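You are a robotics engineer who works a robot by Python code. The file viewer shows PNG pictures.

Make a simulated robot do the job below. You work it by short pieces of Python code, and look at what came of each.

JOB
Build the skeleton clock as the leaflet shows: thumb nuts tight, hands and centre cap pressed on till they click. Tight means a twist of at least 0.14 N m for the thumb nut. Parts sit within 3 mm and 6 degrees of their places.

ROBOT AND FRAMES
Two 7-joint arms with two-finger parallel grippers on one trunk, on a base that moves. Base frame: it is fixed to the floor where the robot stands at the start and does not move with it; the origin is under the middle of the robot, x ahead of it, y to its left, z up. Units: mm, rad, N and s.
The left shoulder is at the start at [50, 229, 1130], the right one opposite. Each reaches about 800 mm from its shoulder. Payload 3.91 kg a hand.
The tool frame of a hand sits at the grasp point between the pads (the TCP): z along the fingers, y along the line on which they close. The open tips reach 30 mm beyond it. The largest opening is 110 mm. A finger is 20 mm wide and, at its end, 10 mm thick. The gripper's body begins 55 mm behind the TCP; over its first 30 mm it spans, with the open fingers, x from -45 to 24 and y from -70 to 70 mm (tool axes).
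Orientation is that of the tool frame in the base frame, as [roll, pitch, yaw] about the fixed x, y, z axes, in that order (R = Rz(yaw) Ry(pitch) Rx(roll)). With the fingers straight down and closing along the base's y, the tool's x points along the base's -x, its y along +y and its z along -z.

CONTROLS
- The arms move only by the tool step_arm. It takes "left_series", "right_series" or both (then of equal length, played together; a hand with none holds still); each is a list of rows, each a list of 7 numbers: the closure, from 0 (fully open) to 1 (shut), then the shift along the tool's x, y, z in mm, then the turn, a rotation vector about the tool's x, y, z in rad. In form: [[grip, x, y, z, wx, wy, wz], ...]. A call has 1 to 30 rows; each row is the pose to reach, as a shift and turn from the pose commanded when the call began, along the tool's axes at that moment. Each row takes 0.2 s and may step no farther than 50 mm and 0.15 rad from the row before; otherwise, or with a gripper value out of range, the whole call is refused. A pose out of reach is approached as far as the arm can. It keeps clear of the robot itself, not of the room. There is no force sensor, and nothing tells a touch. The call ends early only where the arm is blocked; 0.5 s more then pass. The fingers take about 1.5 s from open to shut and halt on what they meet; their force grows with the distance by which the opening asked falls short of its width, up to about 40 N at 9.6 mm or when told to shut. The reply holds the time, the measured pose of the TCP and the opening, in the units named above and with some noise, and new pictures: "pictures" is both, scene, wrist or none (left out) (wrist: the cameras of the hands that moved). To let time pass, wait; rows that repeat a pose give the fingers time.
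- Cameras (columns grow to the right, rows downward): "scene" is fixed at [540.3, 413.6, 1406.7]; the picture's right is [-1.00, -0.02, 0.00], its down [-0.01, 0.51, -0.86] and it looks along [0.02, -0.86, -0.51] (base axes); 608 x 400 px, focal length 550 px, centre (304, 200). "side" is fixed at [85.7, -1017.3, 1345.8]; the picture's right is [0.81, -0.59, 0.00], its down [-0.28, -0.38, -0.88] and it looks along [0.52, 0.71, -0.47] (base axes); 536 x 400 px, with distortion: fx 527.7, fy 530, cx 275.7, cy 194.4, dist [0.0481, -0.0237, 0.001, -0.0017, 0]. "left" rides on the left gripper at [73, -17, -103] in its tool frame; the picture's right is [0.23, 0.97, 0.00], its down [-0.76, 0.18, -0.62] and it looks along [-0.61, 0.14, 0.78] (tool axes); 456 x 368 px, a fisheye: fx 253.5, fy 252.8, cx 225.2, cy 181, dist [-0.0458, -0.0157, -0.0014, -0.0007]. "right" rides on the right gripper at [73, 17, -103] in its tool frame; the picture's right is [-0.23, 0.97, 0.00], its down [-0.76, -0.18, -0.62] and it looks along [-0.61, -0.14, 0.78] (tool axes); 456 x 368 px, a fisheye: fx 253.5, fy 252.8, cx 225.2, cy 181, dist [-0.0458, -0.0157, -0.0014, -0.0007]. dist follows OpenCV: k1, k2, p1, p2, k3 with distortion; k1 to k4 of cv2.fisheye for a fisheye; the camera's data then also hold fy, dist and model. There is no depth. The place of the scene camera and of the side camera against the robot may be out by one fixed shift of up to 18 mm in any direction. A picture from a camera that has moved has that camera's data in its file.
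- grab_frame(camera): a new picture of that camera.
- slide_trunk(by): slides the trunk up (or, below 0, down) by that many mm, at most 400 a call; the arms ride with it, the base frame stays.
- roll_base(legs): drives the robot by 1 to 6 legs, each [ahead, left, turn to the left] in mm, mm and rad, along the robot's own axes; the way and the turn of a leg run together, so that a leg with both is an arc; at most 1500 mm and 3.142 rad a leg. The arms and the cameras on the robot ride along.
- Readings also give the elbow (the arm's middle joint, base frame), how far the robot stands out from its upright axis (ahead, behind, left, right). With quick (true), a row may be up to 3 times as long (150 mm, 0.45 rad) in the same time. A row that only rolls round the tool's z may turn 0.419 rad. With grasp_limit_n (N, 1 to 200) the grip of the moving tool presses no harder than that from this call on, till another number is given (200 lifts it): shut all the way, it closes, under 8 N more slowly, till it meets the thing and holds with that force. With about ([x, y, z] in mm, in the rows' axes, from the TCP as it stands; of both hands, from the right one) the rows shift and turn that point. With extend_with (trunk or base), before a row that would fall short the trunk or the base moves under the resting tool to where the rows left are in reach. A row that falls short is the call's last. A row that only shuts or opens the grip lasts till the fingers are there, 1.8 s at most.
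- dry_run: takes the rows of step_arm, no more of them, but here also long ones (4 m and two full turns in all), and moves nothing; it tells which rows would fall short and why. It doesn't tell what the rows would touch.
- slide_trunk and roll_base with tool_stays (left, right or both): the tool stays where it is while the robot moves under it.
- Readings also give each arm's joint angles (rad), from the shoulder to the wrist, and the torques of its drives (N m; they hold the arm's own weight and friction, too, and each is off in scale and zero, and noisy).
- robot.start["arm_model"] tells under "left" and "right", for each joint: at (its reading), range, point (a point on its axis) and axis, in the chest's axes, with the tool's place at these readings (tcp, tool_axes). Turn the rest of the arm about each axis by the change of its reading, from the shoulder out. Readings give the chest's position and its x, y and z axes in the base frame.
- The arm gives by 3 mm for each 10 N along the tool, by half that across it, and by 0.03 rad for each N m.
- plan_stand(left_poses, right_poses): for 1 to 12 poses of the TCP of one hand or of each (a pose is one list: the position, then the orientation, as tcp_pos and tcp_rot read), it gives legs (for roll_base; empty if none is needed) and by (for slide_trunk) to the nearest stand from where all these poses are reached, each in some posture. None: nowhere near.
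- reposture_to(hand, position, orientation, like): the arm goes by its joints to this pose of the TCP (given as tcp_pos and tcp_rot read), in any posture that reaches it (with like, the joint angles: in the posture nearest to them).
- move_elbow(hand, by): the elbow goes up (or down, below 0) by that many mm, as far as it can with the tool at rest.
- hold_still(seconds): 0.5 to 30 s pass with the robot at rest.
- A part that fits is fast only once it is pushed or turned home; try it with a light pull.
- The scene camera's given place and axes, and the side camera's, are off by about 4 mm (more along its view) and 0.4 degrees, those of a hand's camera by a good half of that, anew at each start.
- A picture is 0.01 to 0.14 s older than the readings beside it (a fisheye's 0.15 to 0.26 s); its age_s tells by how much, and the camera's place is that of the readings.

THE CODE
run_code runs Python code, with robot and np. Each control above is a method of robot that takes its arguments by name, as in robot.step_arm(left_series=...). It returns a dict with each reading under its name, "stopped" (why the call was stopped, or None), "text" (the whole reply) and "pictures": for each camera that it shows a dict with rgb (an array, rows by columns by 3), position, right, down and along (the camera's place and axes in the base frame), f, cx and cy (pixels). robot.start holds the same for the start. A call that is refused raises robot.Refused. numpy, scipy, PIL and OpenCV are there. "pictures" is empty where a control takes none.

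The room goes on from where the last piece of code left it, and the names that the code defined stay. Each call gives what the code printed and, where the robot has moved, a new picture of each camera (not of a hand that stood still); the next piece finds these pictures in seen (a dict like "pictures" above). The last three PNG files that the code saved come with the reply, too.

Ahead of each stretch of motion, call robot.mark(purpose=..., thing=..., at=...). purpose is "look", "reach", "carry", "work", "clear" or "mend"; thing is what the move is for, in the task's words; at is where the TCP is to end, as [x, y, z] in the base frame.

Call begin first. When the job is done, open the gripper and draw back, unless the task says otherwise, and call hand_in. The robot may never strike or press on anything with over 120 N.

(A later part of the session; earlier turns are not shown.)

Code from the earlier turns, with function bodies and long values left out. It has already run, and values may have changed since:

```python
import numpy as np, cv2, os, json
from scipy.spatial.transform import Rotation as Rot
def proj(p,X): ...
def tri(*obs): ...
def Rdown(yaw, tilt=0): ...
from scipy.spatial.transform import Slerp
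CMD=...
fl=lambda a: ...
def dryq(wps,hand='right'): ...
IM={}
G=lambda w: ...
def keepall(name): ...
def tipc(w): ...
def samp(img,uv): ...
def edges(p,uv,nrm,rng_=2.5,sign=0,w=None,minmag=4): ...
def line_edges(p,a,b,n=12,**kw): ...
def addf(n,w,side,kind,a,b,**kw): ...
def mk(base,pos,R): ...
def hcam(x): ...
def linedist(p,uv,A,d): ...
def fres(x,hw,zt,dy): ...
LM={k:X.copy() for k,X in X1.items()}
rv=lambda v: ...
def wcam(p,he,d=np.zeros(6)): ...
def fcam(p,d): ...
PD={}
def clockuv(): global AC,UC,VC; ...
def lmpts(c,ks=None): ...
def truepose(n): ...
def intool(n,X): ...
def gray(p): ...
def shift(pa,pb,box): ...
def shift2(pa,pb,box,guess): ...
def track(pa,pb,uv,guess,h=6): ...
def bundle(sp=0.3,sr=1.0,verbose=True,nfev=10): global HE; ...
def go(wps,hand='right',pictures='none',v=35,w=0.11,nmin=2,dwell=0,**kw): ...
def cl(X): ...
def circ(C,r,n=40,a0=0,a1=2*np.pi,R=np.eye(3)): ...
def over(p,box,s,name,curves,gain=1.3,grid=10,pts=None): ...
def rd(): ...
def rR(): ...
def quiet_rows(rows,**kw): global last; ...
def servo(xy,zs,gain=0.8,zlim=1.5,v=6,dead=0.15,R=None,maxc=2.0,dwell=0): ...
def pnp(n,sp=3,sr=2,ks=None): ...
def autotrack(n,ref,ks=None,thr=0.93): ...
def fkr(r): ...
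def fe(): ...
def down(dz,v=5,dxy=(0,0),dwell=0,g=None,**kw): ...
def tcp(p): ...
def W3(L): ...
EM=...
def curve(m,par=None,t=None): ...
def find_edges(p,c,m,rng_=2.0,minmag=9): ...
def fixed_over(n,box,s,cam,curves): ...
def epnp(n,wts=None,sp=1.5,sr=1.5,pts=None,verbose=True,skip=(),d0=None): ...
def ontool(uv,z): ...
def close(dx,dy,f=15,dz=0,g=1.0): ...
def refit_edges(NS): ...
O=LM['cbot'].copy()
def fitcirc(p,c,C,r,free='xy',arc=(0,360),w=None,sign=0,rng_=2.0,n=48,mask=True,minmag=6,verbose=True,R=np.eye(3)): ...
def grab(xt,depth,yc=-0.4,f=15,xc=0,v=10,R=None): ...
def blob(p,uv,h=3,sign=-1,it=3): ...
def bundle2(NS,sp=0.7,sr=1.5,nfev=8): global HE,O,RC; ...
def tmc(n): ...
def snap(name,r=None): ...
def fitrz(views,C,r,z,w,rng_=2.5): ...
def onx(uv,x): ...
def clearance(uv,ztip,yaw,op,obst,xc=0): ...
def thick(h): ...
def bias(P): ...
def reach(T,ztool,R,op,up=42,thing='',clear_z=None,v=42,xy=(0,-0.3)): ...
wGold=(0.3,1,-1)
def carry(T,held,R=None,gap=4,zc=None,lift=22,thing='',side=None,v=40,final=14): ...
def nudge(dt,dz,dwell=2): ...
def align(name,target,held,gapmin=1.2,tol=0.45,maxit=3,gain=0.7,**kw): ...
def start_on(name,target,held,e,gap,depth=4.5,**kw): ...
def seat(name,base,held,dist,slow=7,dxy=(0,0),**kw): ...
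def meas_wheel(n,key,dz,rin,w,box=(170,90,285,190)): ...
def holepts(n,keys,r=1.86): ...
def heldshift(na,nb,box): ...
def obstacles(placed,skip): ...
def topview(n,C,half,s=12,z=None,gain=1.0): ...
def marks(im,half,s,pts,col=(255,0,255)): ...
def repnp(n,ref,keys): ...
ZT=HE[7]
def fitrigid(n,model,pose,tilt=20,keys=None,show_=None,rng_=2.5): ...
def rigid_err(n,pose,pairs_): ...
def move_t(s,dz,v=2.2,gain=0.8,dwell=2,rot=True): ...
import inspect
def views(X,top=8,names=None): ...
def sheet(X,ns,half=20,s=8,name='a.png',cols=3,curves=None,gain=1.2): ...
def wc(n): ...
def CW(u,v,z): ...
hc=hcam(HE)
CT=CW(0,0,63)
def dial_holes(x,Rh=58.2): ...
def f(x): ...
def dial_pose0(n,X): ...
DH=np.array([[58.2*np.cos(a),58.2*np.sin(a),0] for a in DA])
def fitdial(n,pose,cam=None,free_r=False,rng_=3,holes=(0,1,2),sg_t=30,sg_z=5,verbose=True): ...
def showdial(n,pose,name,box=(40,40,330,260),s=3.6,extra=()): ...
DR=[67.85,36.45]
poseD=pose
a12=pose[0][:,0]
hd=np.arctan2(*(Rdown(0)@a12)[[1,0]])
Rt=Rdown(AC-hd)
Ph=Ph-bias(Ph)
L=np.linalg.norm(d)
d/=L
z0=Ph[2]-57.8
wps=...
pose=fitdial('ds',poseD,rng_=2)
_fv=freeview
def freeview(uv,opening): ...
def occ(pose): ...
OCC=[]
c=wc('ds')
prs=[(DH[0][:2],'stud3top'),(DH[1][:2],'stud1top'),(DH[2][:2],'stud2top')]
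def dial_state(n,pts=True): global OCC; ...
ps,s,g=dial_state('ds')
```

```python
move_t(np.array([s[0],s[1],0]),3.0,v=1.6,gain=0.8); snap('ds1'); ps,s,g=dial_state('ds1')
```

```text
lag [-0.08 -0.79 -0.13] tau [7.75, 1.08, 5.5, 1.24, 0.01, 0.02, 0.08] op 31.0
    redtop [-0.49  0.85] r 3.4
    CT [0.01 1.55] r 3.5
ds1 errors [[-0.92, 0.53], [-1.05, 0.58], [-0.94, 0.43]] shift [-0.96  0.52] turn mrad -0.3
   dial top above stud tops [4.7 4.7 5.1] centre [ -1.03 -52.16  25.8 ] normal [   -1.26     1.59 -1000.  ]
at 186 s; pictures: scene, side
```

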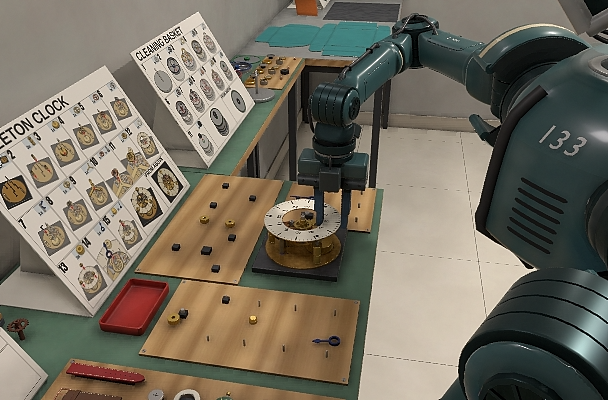

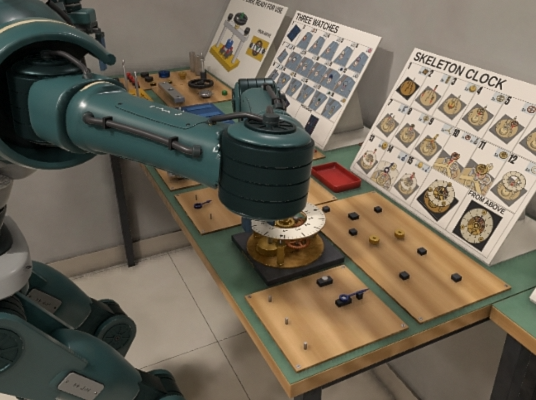

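```python
def cpt(n,X,r,sign=1,rng_=2):
    c=wc(n); x=fitcirc(IM[n],c,X,r,'xyr',sign=sign,mask=False,rng_=rng_,verbose=False); return proj(c,x[:3])[0],x
# places of the loose hubs, from the earlier open pictures
for k,X,r,ns in(('CT',CT,3.4,['cr','hr']),('redhub',LM['redtop']+[0,0,0.3],3.2,['hs','hs1','hd','ms','md']),('whitehub',LM['whitetop']+[0,0,0.3],3.2,['hs','hs1','hd','ms','md'])):
    xs=np.array([cpt(n,X,r)[1] for n in ns]); print(k,(xs[:,:3]-X).round(2).tolist()); LM[k]=xs[:,:3].mean(0)
X,e=tri((wc('ds'),(71.3,60.6)),(wc('cg'),(158.4,145.8)),(wc('hg'),(59.6,79.8)),(wc('ws'),(137.6,73.6))); print(X,e); LM['screwC3']=X
def dial_state(n,ref='ds'):
    global OCC
    ps=fitdial(n,poseD,rng_=2,verbose=False); OCC=occ(ps)
    try:
        epnp(n,sp=2,verbose=False); o={}; oc=OCC; OCC=[]; c=wc(n)
        inner=proj(hc,circ([0,0,0],DR[1]-3.5,60)@ps[0].T+ps[1]).astype(np.float32)
        for k,r in (('redhub',3.2),('CT',3.4),('whitehub',3.2)):
            if cv2.pointPolygonTest(inner,tuple(fl(proj(c,LM[k])[0])),False)>0 and k!='whitehub': o[k]=cpt(n,LM[k],r)[0]
        try:
            uv=np.array((71.3,60.6)); q,cc=track(IM[ref],IM[n],uv,uv+proj(c,LM['screwC3'])[0]-proj(wc(ref),LM['screwC3'])[0],5)
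            if cc>0.8: o['screwC3']=q
        except Exception: pass
        OCC=oc; epnp(n,sp=2,pts=o); c=wc(n); print({k:(np.array(u)-proj(c,LM[k])[0]).round(2).tolist() for k,u in o.items()})
    finally: OCC=[]
    s=rigid_err(n,ps,prs); g=[intool(n,LM[k])[2]-(ps[0]@[*h,0]+ps[1])[2] for h,k in prs]; print('   dial top above stud tops',np.round(g,1),'centre',ps[1],'normal',ps[0][:,2]*1000)
    return ps,s,np.array(g)
dial_state('ds'); ps,s,g=dial_state('ds1')
```

```text
CT [[0.27, 0.15, 0.0], [-0.15, 0.21, 0.0]]
redhub [[-0.1, -0.16, 0.0], [-0.05, -0.1, 0.0], [-0.13, -0.09, 0.0], [-0.36, -0.24, 0.0], [-0.42, -0.18, 0.0]]
whitehub [[-0.09, -0.19, 0.0], [0.09, -0.04, 0.0], [0.04, -0.16, 0.0], [-0.18, -0.21, 0.0], [-0.22, -0.08, 0.0]]
[ 607.76 -502.03  804.93] [array([-0.35, -0.48]), array([0.3 , 0.16]), array([ 0.33, -0.1 ]), array([0.53, 0.76])]
ds d [ 0.36 -0.09 -0.04 -0.15  0.05 -0.68] sd [0.11 0.13 0.27] rim:38/-0.0/0.1 Cfar:14/0.0/0.1 Cleft:31/-0.2/0.2 Aright:13/-0.2/0.2 Bnear:20/0.7/0.7 Bleft:26/-0.1/0.1
{'CT': [0.09, 0.13], 'screwC3': [0.31, 0.42]}
ds errors [[-0.01, -1.64], [-0.15, -1.59], [-0.04, -1.73]] shift [-0.06 -1.65] turn mrad -0.2
   dial top above stud tops [6.9 6.8 7.3] centre [ -1.03 -52.16  25.78] normal [   -1.39     1.54 -1000.  ]
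ds1 d [-0.07 -0.77 -0.17  0.17 -0.13 -0.42] sd [0.11 0.13 0.26] rim:38/0.0/0.2 Cfar:14/-0.1/0.1 Cleft:29/-0.1/0.1 Aright:8/-0.0/0.5 Bnear:20/0.8/0.8 Bleft:25/0.0/0.1
{'CT': [0.05, 0.54], 'screwC3': [0.35, 0.44]}
ds1 errors [[-0.94, 0.66], [-1.1, 0.69], [-0.99, 0.57]] shift [-1.02  0.64] turn mrad 0.1
   dial top above stud tops [4.  3.9 4.3] centre [ -1.03 -52.16  25.8 ] normal [   -1.26     1.59 -1000.  ]
at 186 s; pictures: none, as the robot has not moved
```

```python
move_t(np.array([s[0],s[1],0]),0.8,v=0.4,gain=0.62); snap('ds2'); ps,s,g=dial_state('ds2')
```

```text
lag [-0.18  0.96  0.31] tau [7.92, 0.49, 5.31, 1.16, -0.04, 0.0, 0.03] op 31.0
ds2 d [ 0.44 -0.36  0.59 -0.28  0.   -0.49] sd [0.11 0.13 0.24] rim:39/0.0/0.1 Cfar:14/-0.1/0.1 Cleft:30/-0.2/0.2 Aright:9/-0.3/0.4 Bnear:19/0.8/0.8 Bleft:28/0.1/0.2
{'CT': [0.02, 0.38], 'screwC3': [0.35, 0.4]}
ds2 errors [[0.67, 0.05], [0.7, 0.18], [0.8, -0.14]] shift [0.82 0.03] turn mrad -2.0
   dial top above stud tops [4.  3.8 4.2] centre [ -1.03 -52.16  25.79] normal [   -1.48     1.33 -1000.  ]
at 187 s; pictures: scene, side
```

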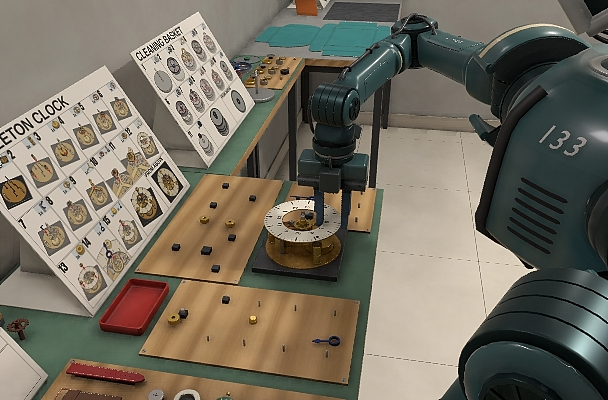

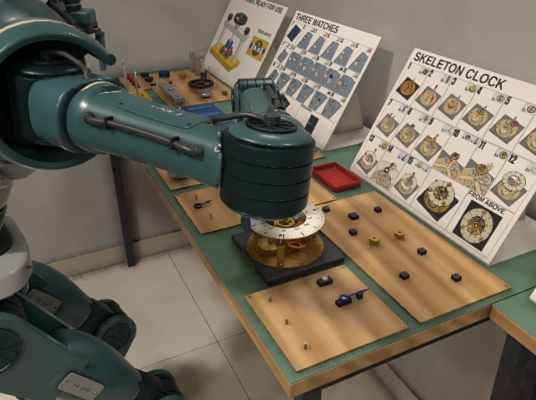

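```python
move_t(np.array([0.3,0,0]),5.5,v=1.9,gain=1); snap('di'); ps,s,g=dial_state('di'); showdial('di',ps,'a.png',extra=[proj(wc('di'),np.array([LM[k] for _,k in prs]))])
```

```text
lag [-0.48 -0.25 -0.13] tau [8.04, 1.44, 5.48, 1.24, 0.04, 0.01, 0.01] op 31.0
di d [-0.56 -0.95 -0.25 -0.91 -1.15  0.09] sd [0.1  0.12 0.23] rim:37/0.0/0.1 Cfar:13/-0.2/0.2 Cleft:30/-0.1/0.1 Aright:13/-0.4/0.4 Bnear:20/1.0/1.1 Bleft:29/-0.1/0.1
{'redhub': [-0.07, 0.34], 'CT': [-0.13, 0.29], 'screwC3': [0.65, 0.4]}
di errors [[0.27, -0.49], [-0.05, -0.53], [0.06, -0.49]] shift [ 0.01 -0.5 ] turn mrad 1.8
   dial top above stud tops [-1.9 -1.9 -1.5] centre [ -1.03 -52.14  25.84] normal [  -2.78    2.09 -999.99]
at 188 s; pictures: scene, right, side, a.png
```

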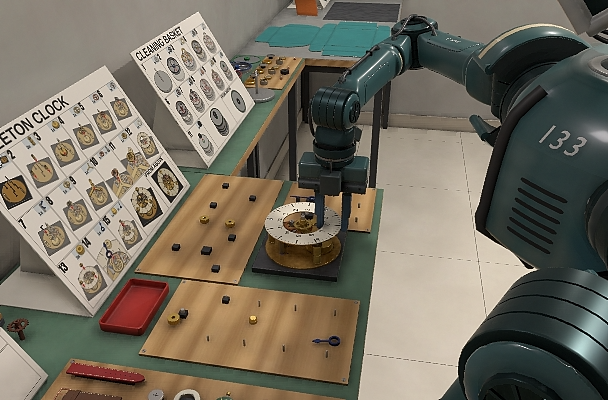

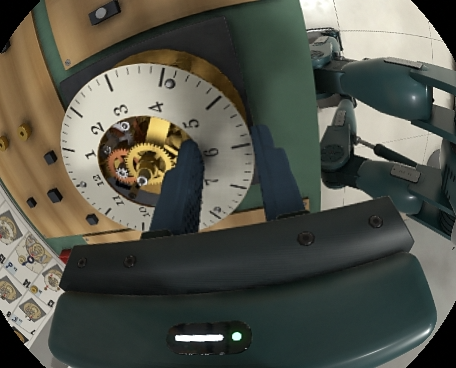

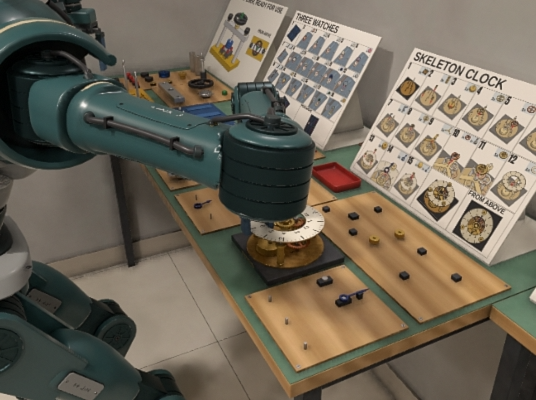

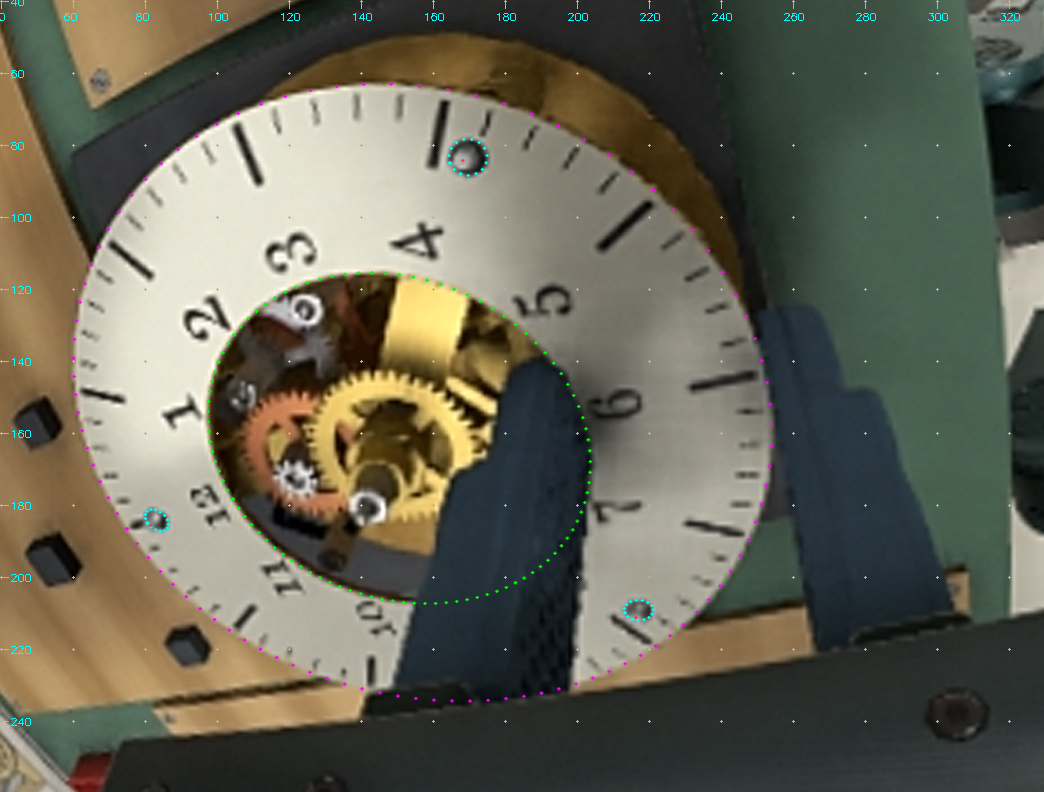

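```python
move_t(np.array([0,-0.3,0]),8.7,v=2.2,gain=1); snap('dd')
_fd=fitdial
def fitdial(n,pose,**kw): kw.setdefault('holes',()); return _fd(n,pose,**kw)
ps,s,g=dial_state('dd'); showdial('dd',ps,'a.png',extra=[proj(wc('dd'),np.array([LM[k] for _,k in prs]))])
```

```text
lag [-0.13  0.41  1.15] tau [7.53, 1.29, 5.2, 1.35, -0.03, 0.07, -0.02] op 31.0
dd d [ 0.9   0.26 -1.4  -0.86 -1.05 -0.66] sd [0.09 0.11 0.21] rim:34/-0.0/0.1 Cfar:13/-0.4/0.4 Cleft:30/-0.1/0.1 Aright:6/0.1/0.3 Bnear:19/1.2/1.3 Bleft:13/0.0/0.0
{'redhub': [-0.3, 0.31], 'CT': [-0.11, 0.27], 'screwC3': [0.67, 0.62]}
dd errors [[-2.11, -0.33], [1.0, 1.41], [1.11, -2.12]] shift [ 1.75 -0.38] turn mrad -35.7
   dial top above stud tops [-9.4 -9.6 -9.3] centre [ -0.89 -51.97  25.67] normal [  -0.99    3.5  -999.99]
at 189 s; pictures: scene, right, side, a.png
```

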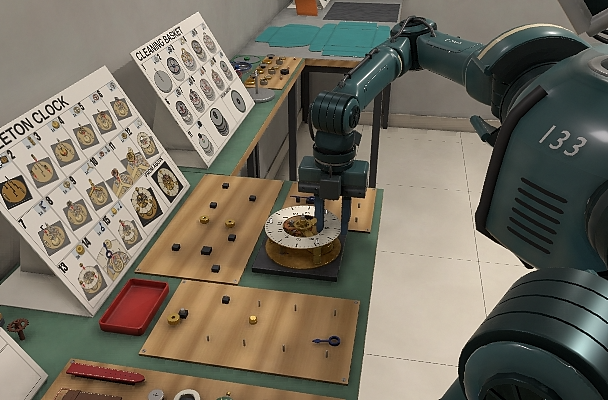

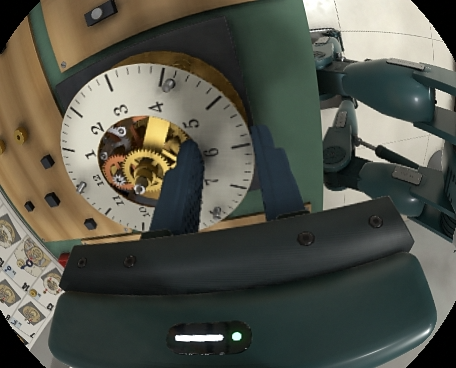

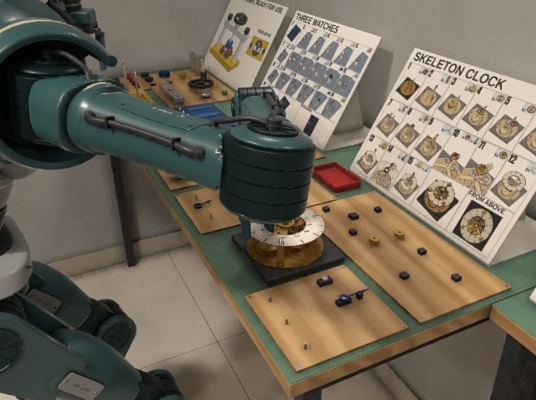

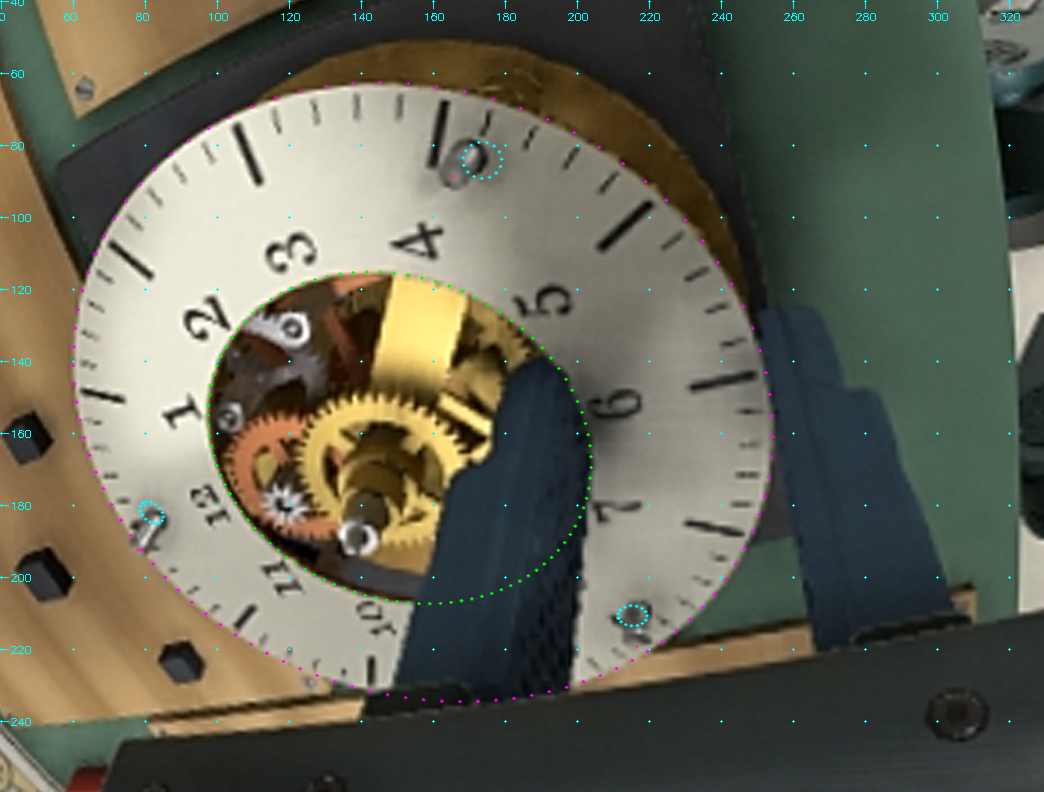

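```python
print([(j['range']) for j in robot.start['arm_model']['right']['joints']] if 'joints' in robot.start['arm_model']['right'] else robot.start['arm_model']['right'])
for k,ns in(('nut1',['cg','ds','ws','au']),('nut2',['cg','ds','ws','au']),('nut3',['mg','mc','ec','ms'])):
    ob=[]
    for n in ns:
        try:
            u,x=cpt(n,LM[k],2.6,sign=-1); ob.append((wc(n),u)); print(k,n,x,u)
        except Exception as e: print(k,n,e)
    print(tri(*ob))
N=LM['nut3']; sheet(N-[0,0,5],['mg','ec'],half=26,s=10,cols=2,name='a.png',curves=[circ(N,2.7),circ(N,9),circ(N-[0,0,10.9],9)])
N=LM['nut1']; sheet(N-[0,0,5],['cg','au'],half=26,s=10,cols=2,name='b.png',curves=[circ(N,2.7),circ(N,9),circ(N-[0,0,10.9],9)])
```

```text
{'at': [1.88216, 0.25517, 1.21841, 1.88827, 1.19642, 1.72194, 0.91577], 'range': [[-1.15192, 2.96706], [-0.40143, 2.56563], [-2.56563, 2.56563], [0.03491, 2.51327], [-2.86234, 2.86234], [-2.00713, 2.00713], [-3.00197, 3.00197]], 'point': [[50.0, -164.6, 0.0], [50.0, -229.0, 0.0], [135.7, -252.5, 27.6], [328.9, -325.4, 97.0], [286.5, -411.1, 118.7], [163.7, -571.1, 149.4], [163.7, -571.1, 94.4]], 'axis': [[0.0, -1.0, 0.0], [0.3063, 0.0, -0.9519], [0.9211, -0.2524, 0.2964], [0.2046, -0.3339, -0.9201], [-0.6023, -0.784, 0.1506], [0.793, -0.6092, 0.0], [-0.0001, -0.0001, -1.0]], 'slides': [False, False, False, False, False, False, False], 'tcp': [163.7, -571.1, -40.6], 'tool_axes': [[-1.0, 0.0, 0.0001], [0.0, 1.0, -0.0001], [-0.0001, -0.0001, -1.0]]}
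nut1 cg [ 702.63 -480.29  814.98    2.86] [ 37.07 113.08]
nut1 ds [ 702.86 -481.09  814.98    2.71] [ 25.22 129.76]
nut1 ws [ 702.72 -481.75  814.98    2.82] [114.86 165.53]
nut1 au [ 702.57 -481.5   814.98    2.72] [49.69 79.29]
(array([ 701.84, -481.32,  815.97]), [array([ 0.23, -0.08]), array([-0.2 , -0.14]), array([0.3 , 0.16]), array([-0.07,  0.07])])
nut2 cg [ 754.47 -493.88  814.98    2.83] [ 2.9  73.06]
nut2 ds [ 754.62 -494.43  814.98    2.8 ] [  3.97 141.36]
nut2 ws [ 754.5  -495.25  814.98    2.68] [ 92.32 190.66]
nut2 au [ 754.53 -495.12  814.98    2.69] [ 15.15 100.57]
(array([ 753.33, -494.74,  816.  ]), [array([ 0.11, -0.04]), array([-0.23, -0.2 ]), array([0.27, 0.15]), array([0.05, 0.07])])
nut3 mg [ 753.15 -213.28  814.98    2.96] [ 94.82 109.94]
nut3 mc [ 753.23 -213.6   814.98    2.95] [ 92.62 106.9 ]
nut3 ec [ 752.24 -214.61  814.98    2.87] [20.2 53.9]
nut3 ms [ 751.99 -214.23  814.98    1.99] [ -0.25 103.15]
(array([ 752.8 , -213.84,  814.85]), [array([ 0.93, -0.28]), array([0.74, 0.12]), array([-0.31,  0.93]), array([-0.31, -0.27])])
at 189 s; pictures: a.png, b.png
```

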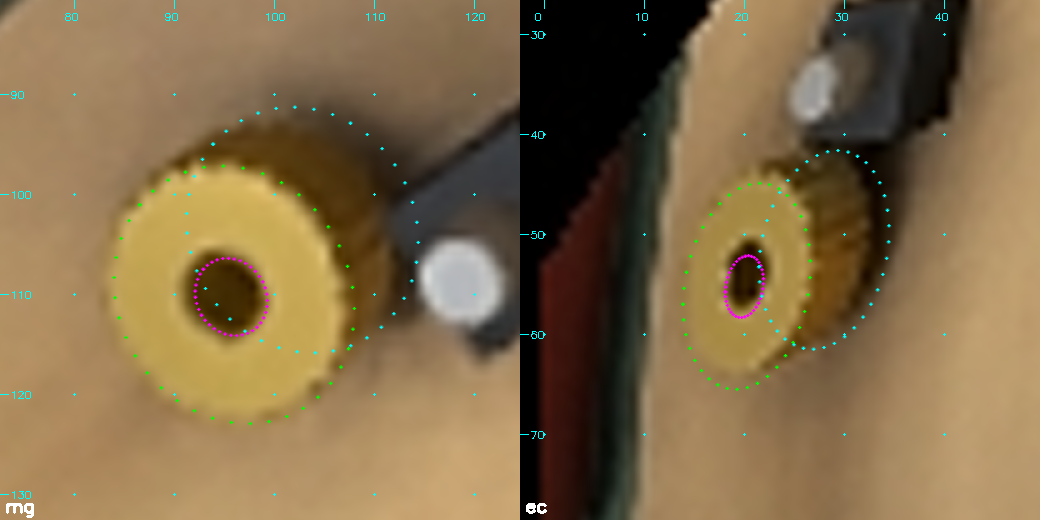

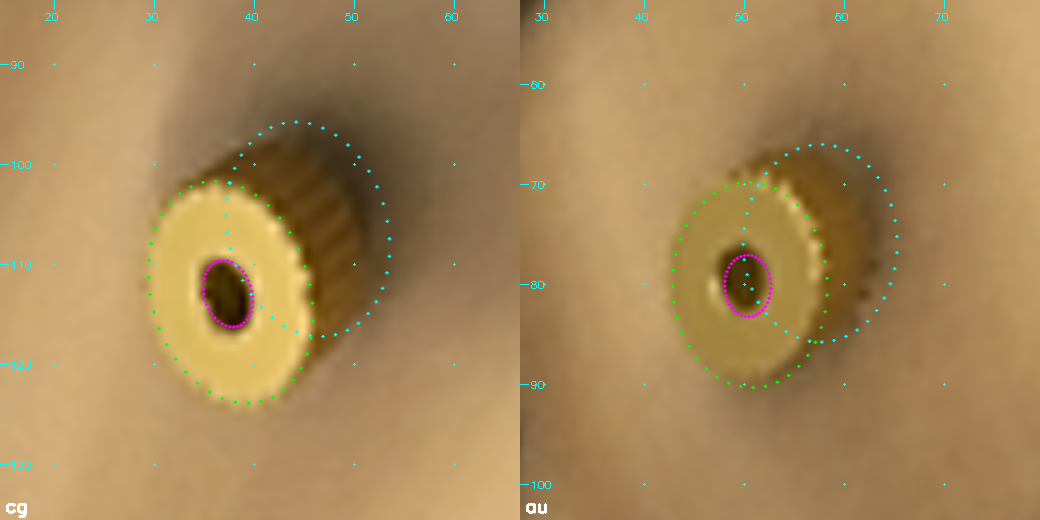

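```python
LM['nut1']=np.array([701.85,-481.3,816.0]); LM['nut2']=np.array([753.35,-494.75,816.0]); LM['nut3']=np.array([752.7,-213.8,816.0])
robot.mark(purpose='clear',thing='dial ring',at=fl(CMD['right']['P']+[0,0,34]))
r=quiet_rows([[G(38),0,0,0,0,0,0]]); print(r['right_opening'])
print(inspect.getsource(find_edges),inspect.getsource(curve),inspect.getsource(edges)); print(EM['rim'],EM['Cleft'],O)
```

```text
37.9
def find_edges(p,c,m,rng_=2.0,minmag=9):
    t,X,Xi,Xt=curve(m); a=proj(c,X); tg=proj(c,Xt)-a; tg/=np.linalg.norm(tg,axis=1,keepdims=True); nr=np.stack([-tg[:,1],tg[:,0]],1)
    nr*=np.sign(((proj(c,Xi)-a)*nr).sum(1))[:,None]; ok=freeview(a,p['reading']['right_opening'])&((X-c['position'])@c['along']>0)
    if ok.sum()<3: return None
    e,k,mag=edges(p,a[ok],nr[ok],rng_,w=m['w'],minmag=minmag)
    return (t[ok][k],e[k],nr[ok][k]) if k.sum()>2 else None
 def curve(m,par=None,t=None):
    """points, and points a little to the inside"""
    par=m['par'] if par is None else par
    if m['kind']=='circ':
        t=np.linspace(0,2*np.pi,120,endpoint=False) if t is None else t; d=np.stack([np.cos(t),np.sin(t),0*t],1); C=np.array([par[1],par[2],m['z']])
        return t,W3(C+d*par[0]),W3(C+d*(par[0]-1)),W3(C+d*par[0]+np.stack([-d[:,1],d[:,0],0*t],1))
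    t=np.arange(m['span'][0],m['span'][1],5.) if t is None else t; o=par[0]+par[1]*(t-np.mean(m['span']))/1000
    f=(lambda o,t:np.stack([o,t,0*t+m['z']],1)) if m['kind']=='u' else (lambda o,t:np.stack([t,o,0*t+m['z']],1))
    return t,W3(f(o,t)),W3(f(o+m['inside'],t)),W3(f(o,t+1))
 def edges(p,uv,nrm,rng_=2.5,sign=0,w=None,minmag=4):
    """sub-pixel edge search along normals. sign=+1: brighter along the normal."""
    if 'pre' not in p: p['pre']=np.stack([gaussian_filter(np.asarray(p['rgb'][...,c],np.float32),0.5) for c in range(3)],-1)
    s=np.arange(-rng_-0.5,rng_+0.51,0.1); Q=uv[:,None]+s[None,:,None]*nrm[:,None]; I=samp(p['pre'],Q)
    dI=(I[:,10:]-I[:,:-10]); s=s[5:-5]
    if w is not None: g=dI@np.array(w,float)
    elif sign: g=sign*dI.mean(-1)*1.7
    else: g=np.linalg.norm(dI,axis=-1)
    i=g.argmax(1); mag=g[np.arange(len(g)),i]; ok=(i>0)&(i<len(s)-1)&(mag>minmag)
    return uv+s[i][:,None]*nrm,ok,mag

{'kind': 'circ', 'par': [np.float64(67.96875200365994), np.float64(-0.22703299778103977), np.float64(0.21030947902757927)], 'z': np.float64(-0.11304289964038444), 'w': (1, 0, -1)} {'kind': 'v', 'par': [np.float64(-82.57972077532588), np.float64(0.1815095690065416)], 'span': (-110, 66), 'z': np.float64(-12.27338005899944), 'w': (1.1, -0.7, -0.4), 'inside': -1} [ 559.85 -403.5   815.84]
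at 190 s; pictures: scene, right, side
```

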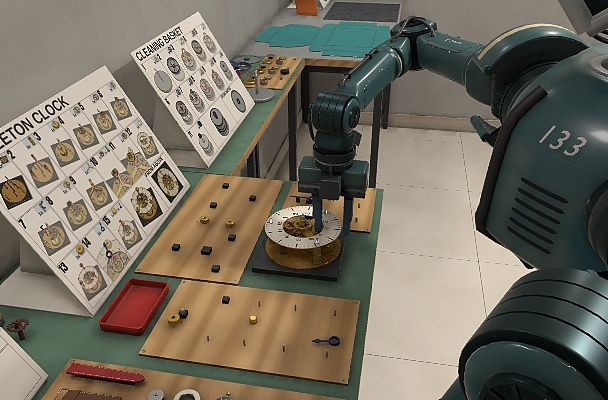

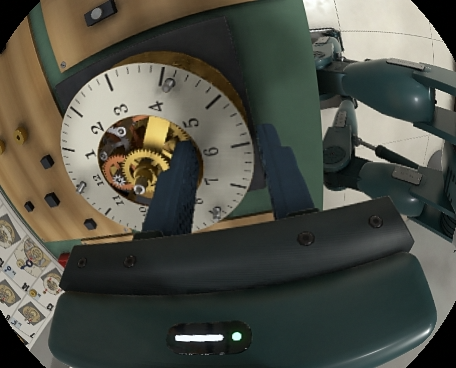

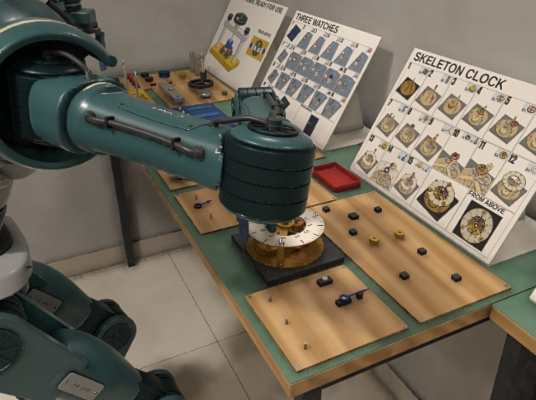

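```python
keepall('dr'); ps,s,g=dial_state('dr'); P_,R_=truepose('dr'); Cd=P_+R_@ps[1]; print('dial centre',cl(Cd),'normal',(R_@ps[0][:,2])*1000)
Wm=np.array([W3([1,0,0])-O,W3([0,1,0])-O,[0,0,1]]); q=Wm@(Cd-O); print(q)
EM['dialO']={'kind':'circ','par':[DR[0],q[0],q[1]],'z':q[2],'w':(-0.3,0.3,1.0)}
EM['dialI']={'kind':'circ','par':[DR[1],q[0],q[1]],'z':q[2],'w':(0.3,-0.3,-1.0)}
DIALC=Cd.copy(); HELDOCC=[]
def find_edges(p,c,m,rng_=2.0,minmag=9):
    t,X,Xi,Xt=curve(m); a=proj(c,X); tg=proj(c,Xt)-a; tg/=np.linalg.norm(tg,axis=1,keepdims=True); nr=np.stack([-tg[:,1],tg[:,0]],1)
    nr*=np.sign(((proj(c,Xi)-a)*nr).sum(1))[:,None]; ok=freeview(a,p['reading']['right_opening'])&((X-c['position'])@c['along']>0)
    if X[0,2]<DIALC[2]-10 and c['position'][2]>DIALC[2]:
        for z,rr in((DIALC[2],71),(DIALC[2]-15,66),(DIALC[2]-30,60)):
            k=(z-X[:,2])/(c['position'][2]-X[:,2]); Y=X+(c['position']-X)*k[:,None]; ok&=np.linalg.norm((Y-DIALC)[:,:2],axis=1)>rr
    if ok.sum()<3: return None
    e,k,mag=edges(p,a[ok],nr[ok],rng_,w=m['w'],minmag=minmag)
    return (t[ok][k],e[k],nr[ok][k]) if k.sum()>2 else None
WT={'dialO':0.45,'dialI':0.6}
_ep=epnp
def epnp(n,**kw): kw.setdefault('wts',WT); return _ep(n,**kw)
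d0=PD['dr'].copy(); epnp('dr'); print(d0)
Rg=Rdown(AC+np.radians(152))
print(dryq([(CMD['right']['P']+[0,0,40],CMD['right']['R'],0.7),(LM['nut1']+[0,0,23],Rg,0.7),(LM['stud2top']+[0,0,40],Rdown(AC+np.radians(213)),0.7)]))
```

```text
dr d [ 0.95  0.33 -1.47 -1.11 -1.51 -0.4 ] sd [0.09 0.11 0.21] rim:33/0.1/0.1 Cfar:12/-0.3/0.3 Cleft:28/-0.1/0.1 Aright:8/0.4/0.6 Bnear:17/1.2/1.2 Bleft:13/-0.1/0.1
{'redhub': [-0.3, 0.35], 'CT': [-0.15, 0.26], 'screwC3': [0.69, 0.64]}
dr errors [[3.89, -0.67], [-3.24, -3.79], [-2.75, 3.15]] shift [-4.34 -0.42] turn mrad 74.3
   dial top above stud tops [-9.4 -9.5 -9.8] centre [ -0.42 -51.85  25.54] normal [   5.55    6.42 -999.96]
dial centre [-0.37 -0.46 41.24] normal [ -3.16  -3.2  999.99]
[-0.65 -0.16 41.44]
dr d [ 0.77  0.04 -1.11  1.31 -1.52  0.12] sd [0.06 0.09 0.11] rim:30/0.2/0.2 Cfar:12/-0.4/0.4 Cleft:28/-0.2/0.2 Aright:8/-0.0/0.6 Bnear:17/1.2/1.2 Bleft:13/0.2/0.2 dialO:98/-0.2/0.3 dialI:75/-0.0/0.1
[ 0.95  0.33 -1.47 -1.11 -1.51 -0.4 ]
every row is in reach
at 190 s; pictures: scene, side
```

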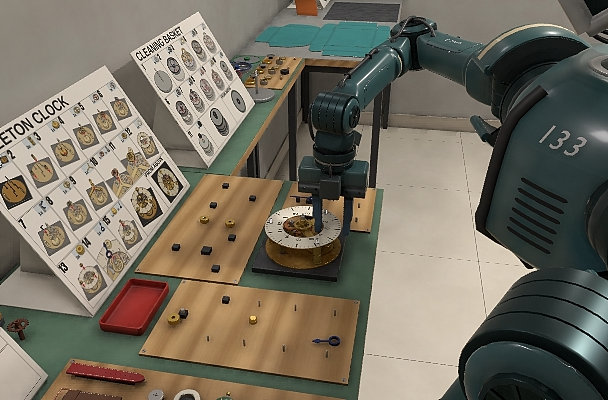

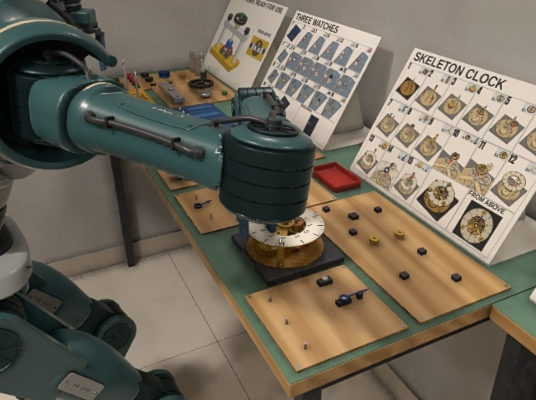

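```python
def reach(T,ztool,R,op,up=42,thing='',clear_z=None,v=42,xy=(0,-0.3),over_=42,w=0.125,Rmid=None):
    c=CMD['right']; P=T-R@[xy[0],xy[1],ztool]; P=P-bias(P); robot.mark(purpose='reach',thing=thing,at=fl(P))
    zc=max(c['P'][2]+up+10,clear_z or 0); d=P-c['P']; d[2]=0; L=np.linalg.norm(d); d/=L; g0=c['g']; Rm=Slerp([0,1],Rot.from_matrix([c['R'],R]))
    wps=[(c['P']+[0,0,up],c['R'],g0,20),(np.r_[(c['P']+d*18)[:2],zc],Rm(0.10).as_matrix(),G(op),28),(np.r_[(P-d*16)[:2],min(zc,P[2]+over_)],Rm(0.88).as_matrix(),G(op),v),(P+[0,0,24],R,G(op),20),(P,R,G(op),11)]
    return go(wps,dwell=2,w=w)
r=reach(LM['nut1'],ZT-6.0,Rg,30,up=36,thing='thumb nut',over_=58)
```

```text
t 193.5 stopped None tcp [ 700.7 -479.1  837.8] err [ 1.07  1.03 -1.35] rot err mrad [-4.25  2.01  1.15] open 30.0
   q [1.422, 0.948, -1.662, 1.419, 1.511, -1.353, -2.0] tau [13.89, 1.74, 6.26, 1.07, -0.06, 0.02, 0.06] chest [186.3, -128.6, 1125.3]
at 194 s; pictures: scene, right, side
```

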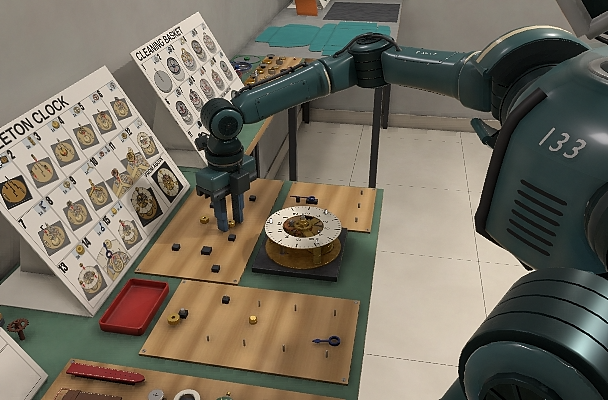

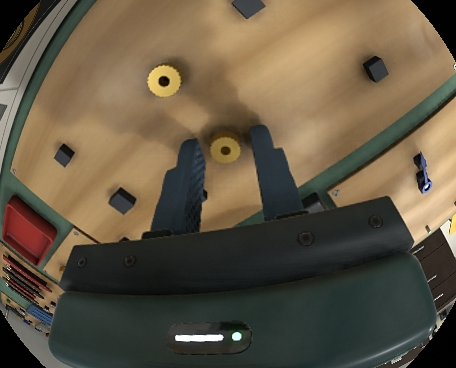

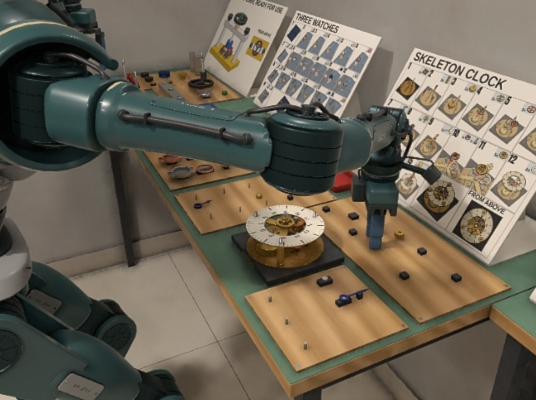

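```python
keepall('n1g'); epnp('n1g',sp=3); o={k:cpt('n1g',LM[k],2.85,sign=-1,rng_=3.5)[0] for k in('nut1','nut2')}; o['screwC3']=(336.3,193.3)
print({k:(np.array(u)-proj(wc('n1g'),LM[k])[0]).round(1) for k,u in o.items()}); epnp('n1g',sp=3,pts=o); print('tmc',tmc('n1g'),fe()); c=wc('n1g')
xt=intool('n1g',LM['nut1']); print(xt)
t1=fitcirc(IM['n1g'],hc,xt,2.85,'xyr',sign=-1,mask=False); t2=fitcirc(IM['n1g'],hc,t1[:3],9,'xyr',w=wGold,mask=False,minmag=3)
over(IM['n1g'],(0,0,456,260),2.6,'a.png',[lmpts(c)],grid=20)
over(IM['n1g'],(195,110,260,175),14,'b.png',[proj(hc,circ(t1[:3],t1[3])),proj(hc,circ(t1[:3],9)),proj(hc,circ(t1[:3]+[0,0,8],9))],gain=1.5);
```

```text
n1g d [ 0.89 -2.48 -0.32  0.09  0.   -0.25] sd [0.36 1.17 0.53] Cnear:6/0.0/0.1 Cfar:16/0.4/0.4 Aleft:5/-0.1/0.1 Afar:33/0.0/0.1 Bnear:36/1.1/1.1 Bleft:21/0.1/0.1
{'nut1': array([-0.1, -1.9]), 'nut2': array([-0.4, -2.5]), 'screwC3': array([ 0.7, -0.4])}
n1g d [-0.1  -1.33 -0.96  0.21 -0.29  0.49] sd [0.13 0.14 0.21] Cnear:6/-0.1/0.1 Cfar:15/0.0/0.1 Aleft:6/-0.2/0.2 Afar:33/-0.9/0.9 Bnear:7/1.4/1.4 Bleft:21/0.1/0.1
tmc [ 0.97 -0.31 -2.31] [-0.26 -0.5  -2.09]
[ 1.5  -0.17 20.84]
circle [ 1.68 -0.18 20.84  2.87] n 48 mad 0.1
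circle [ 1.88 -0.32 20.84  8.68] n 48 mad 0.1
at 194 s; pictures: a.png, b.png
```

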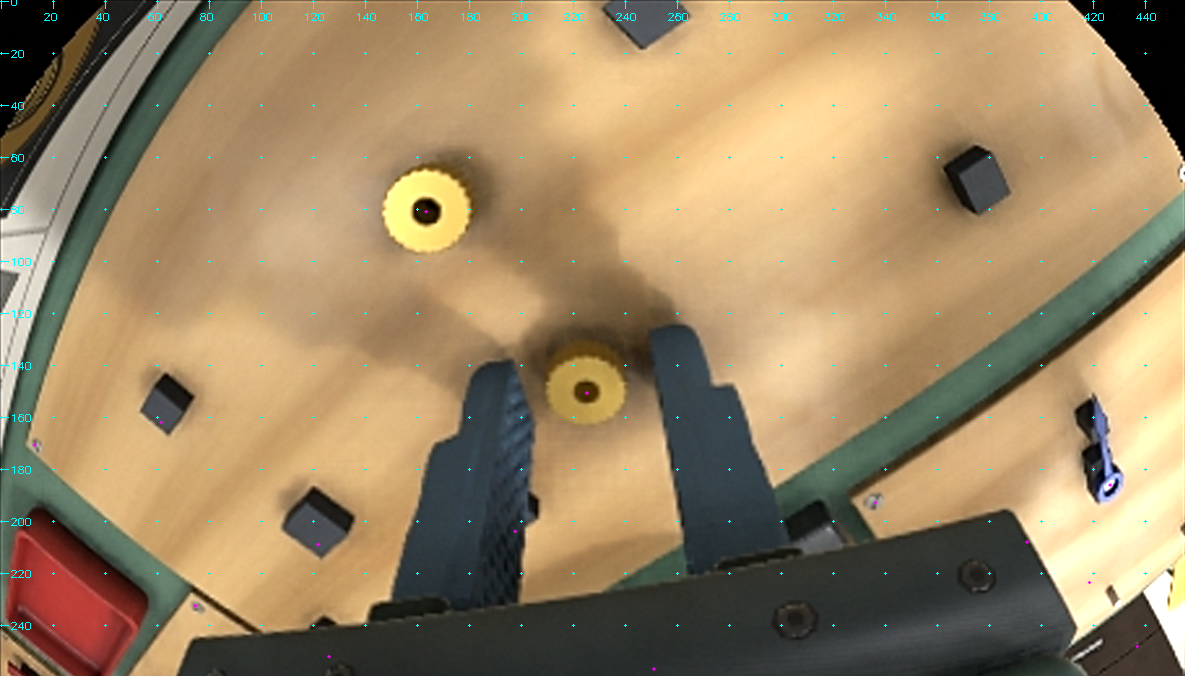

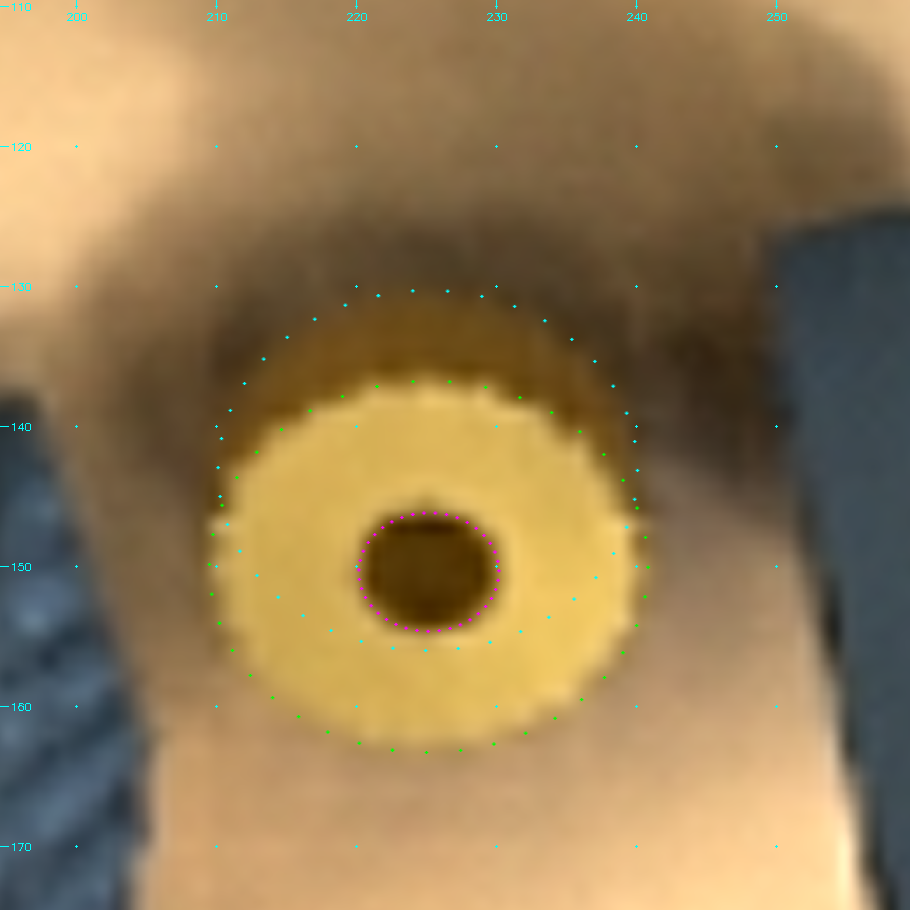

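```python
robot.mark(purpose='reach',thing='thumb nut',at=fl(CMD['right']['P']+CMD['right']['R']@np.r_[1.2,0,0]))
r=close(1.2,0,f=22,dz=0)
```

```text
t 194.8 stopped None tcp [ 701.  -481.2  838.2] err [ 0.42 -0.34 -0.95] rot err mrad [-1.44  2.37  1.15] open 16.8
   q [1.421, 0.946, -1.66, 1.412, 1.513, -1.353, -2.007] tau [13.59, 1.25, 6.62, 0.78, 0.09, 0.08, -0.01] chest [186.3, -128.6, 1125.3]
at 195 s; pictures: scene, right, side
```

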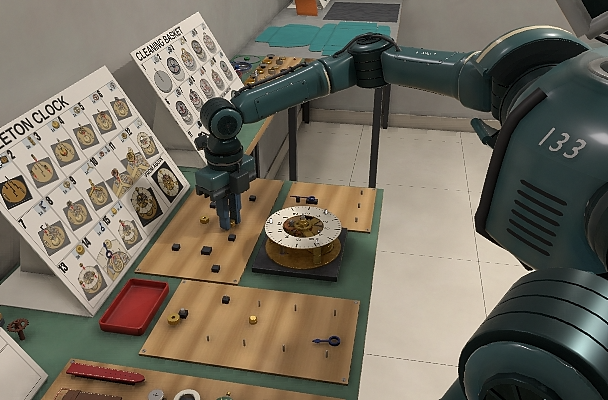

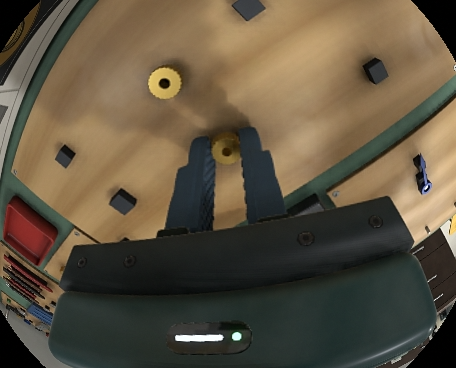

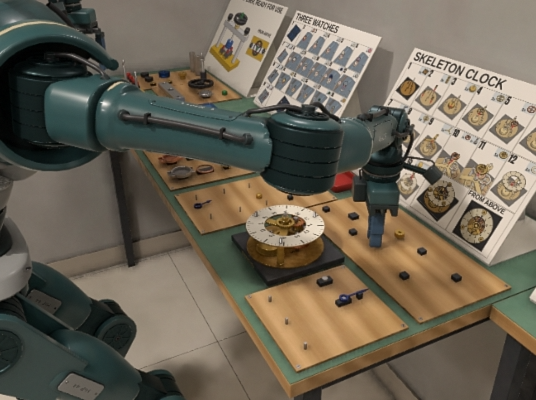

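```python
keepall('n1c'); epnp('n1c',sp=3,verbose=False,d0=PD['n1g']); o={'nut2':cpt('n1c',LM['nut2'],2.85,sign=-1,rng_=3.5)[0]}
uv=np.array((336.3,193.3)); o['screwC3']=track(IM['n1g'],IM['n1c'],uv,uv+[0.3,1],5)[0]; epnp('n1c',sp=3,pts=o); xt=intool('n1c',LM['nut1']); print(xt)
t1=fitcirc(IM['n1c'],hc,xt,2.85,'xy',sign=-1,mask=False); top=t1[:3].copy(); held=top+[0,0,11.9]; print(held)
r=carry(LM['stud2top'],held,R=Rdown(AC+np.radians(212)),gap=4.5,lift=16,thing='thumb nut',final=9)
```

```text
n1c d [ 0.58 -0.23 -1.15  0.21 -0.27  0.12] sd [0.16 0.16 0.21] Cnear:6/-0.1/0.1 Cfar:11/0.2/0.2 Aleft:5/-0.2/0.2 Afar:33/-0.9/0.9 Bnear:9/1.3/1.3 Bleft:20/0.0/0.1
[ 0.16 -0.32 21.05]
circle [ 0.57  0.24 21.05  2.85] n 48 mad 0.1
[ 0.57  0.24 32.95]
t 198.3 stopped None tcp [ 517.8 -445.7  903.8] err [ 1.55 -1.98 -0.94] rot err mrad [3.7  0.44 0.95] open 16.8
   q [1.487, 1.41, -1.607, 2.262, 1.485, -1.485, -2.677] tau [6.67, 0.51, 5.76, 0.91, -0.08, 0.09, 0.05] chest [188.6, -128.4, 1128.5]
at 198 s; pictures: scene, right, side
```

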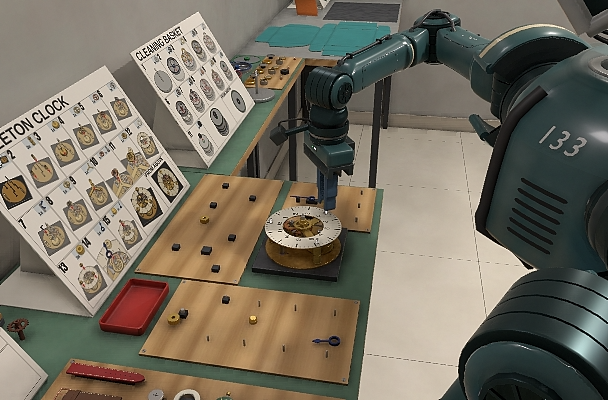

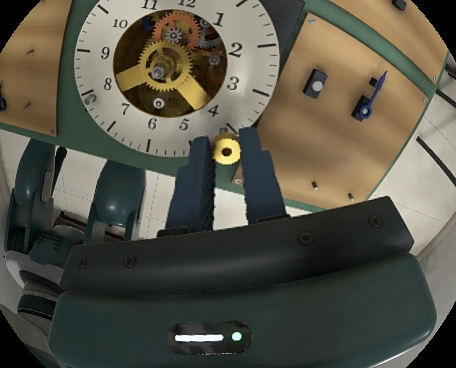

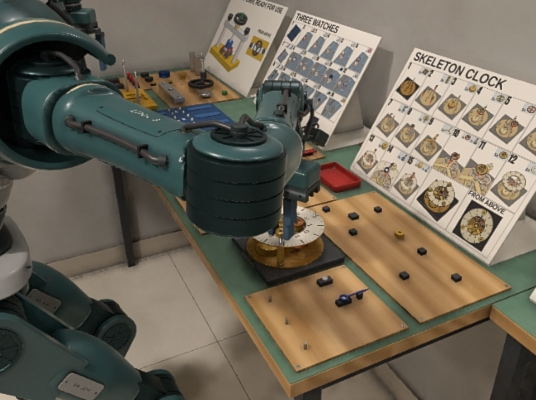

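```python
keepall('n1s'); epnp('n1s'); c=wc('n1s'); print('tmc',tmc('n1s'),'fe',fe()); x=intool('n1s',LM['stud2top']); print('stud-held',x-held)
t1=fitcirc(IM['n1s'],hc,top,2.85,'xy',sign=-1,mask=False)
over(IM['n1s'],(60,0,300,190),4.6,'a.png',[lmpts(c),proj(c,circ(DIALC,DR[0],120)),proj(c,circ(DIALC,DR[1],120))],gain=1.2,grid=20)
B=np.r_[LM['stud2top'][:2],DIALC[2]]
over(IM['n1s'],(195,110,260,175),14,'b.png',[proj(hc,circ(t1[:3],t1[3])),proj(hc,circ(t1[:3]+[0,0,8],9)),proj(c,circ(B,2.3)),proj(c,circ(LM['stud2top'],2.3))],gain=1.4);
```

```text
n1s d [ 0.07 -1.1   1.57 -0.15 -0.88  1.46] sd [0.1  0.08 0.1 ] Cnear:7/0.2/0.2 Cfar:32/-0.0/0.1 Cleft:13/-0.1/0.3 Cright:28/-0.1/0.2 Aright:29/0.4/0.4 Anear:19/-0.0/0.0 Bnear:29/0.1/0.1 dialO:70/0.0/0.1 dialI:120/-0.0/0.1
tmc [ 1.62 -3.08  0.62] fe [ 3.1  -2.95  0.69]
stud-held [ 1.18 -1.77  5.6 ]
circle [ 0.68  0.27 21.05  2.85] n 48 mad 0.19
at 198 s; pictures: a.png, b.png
```

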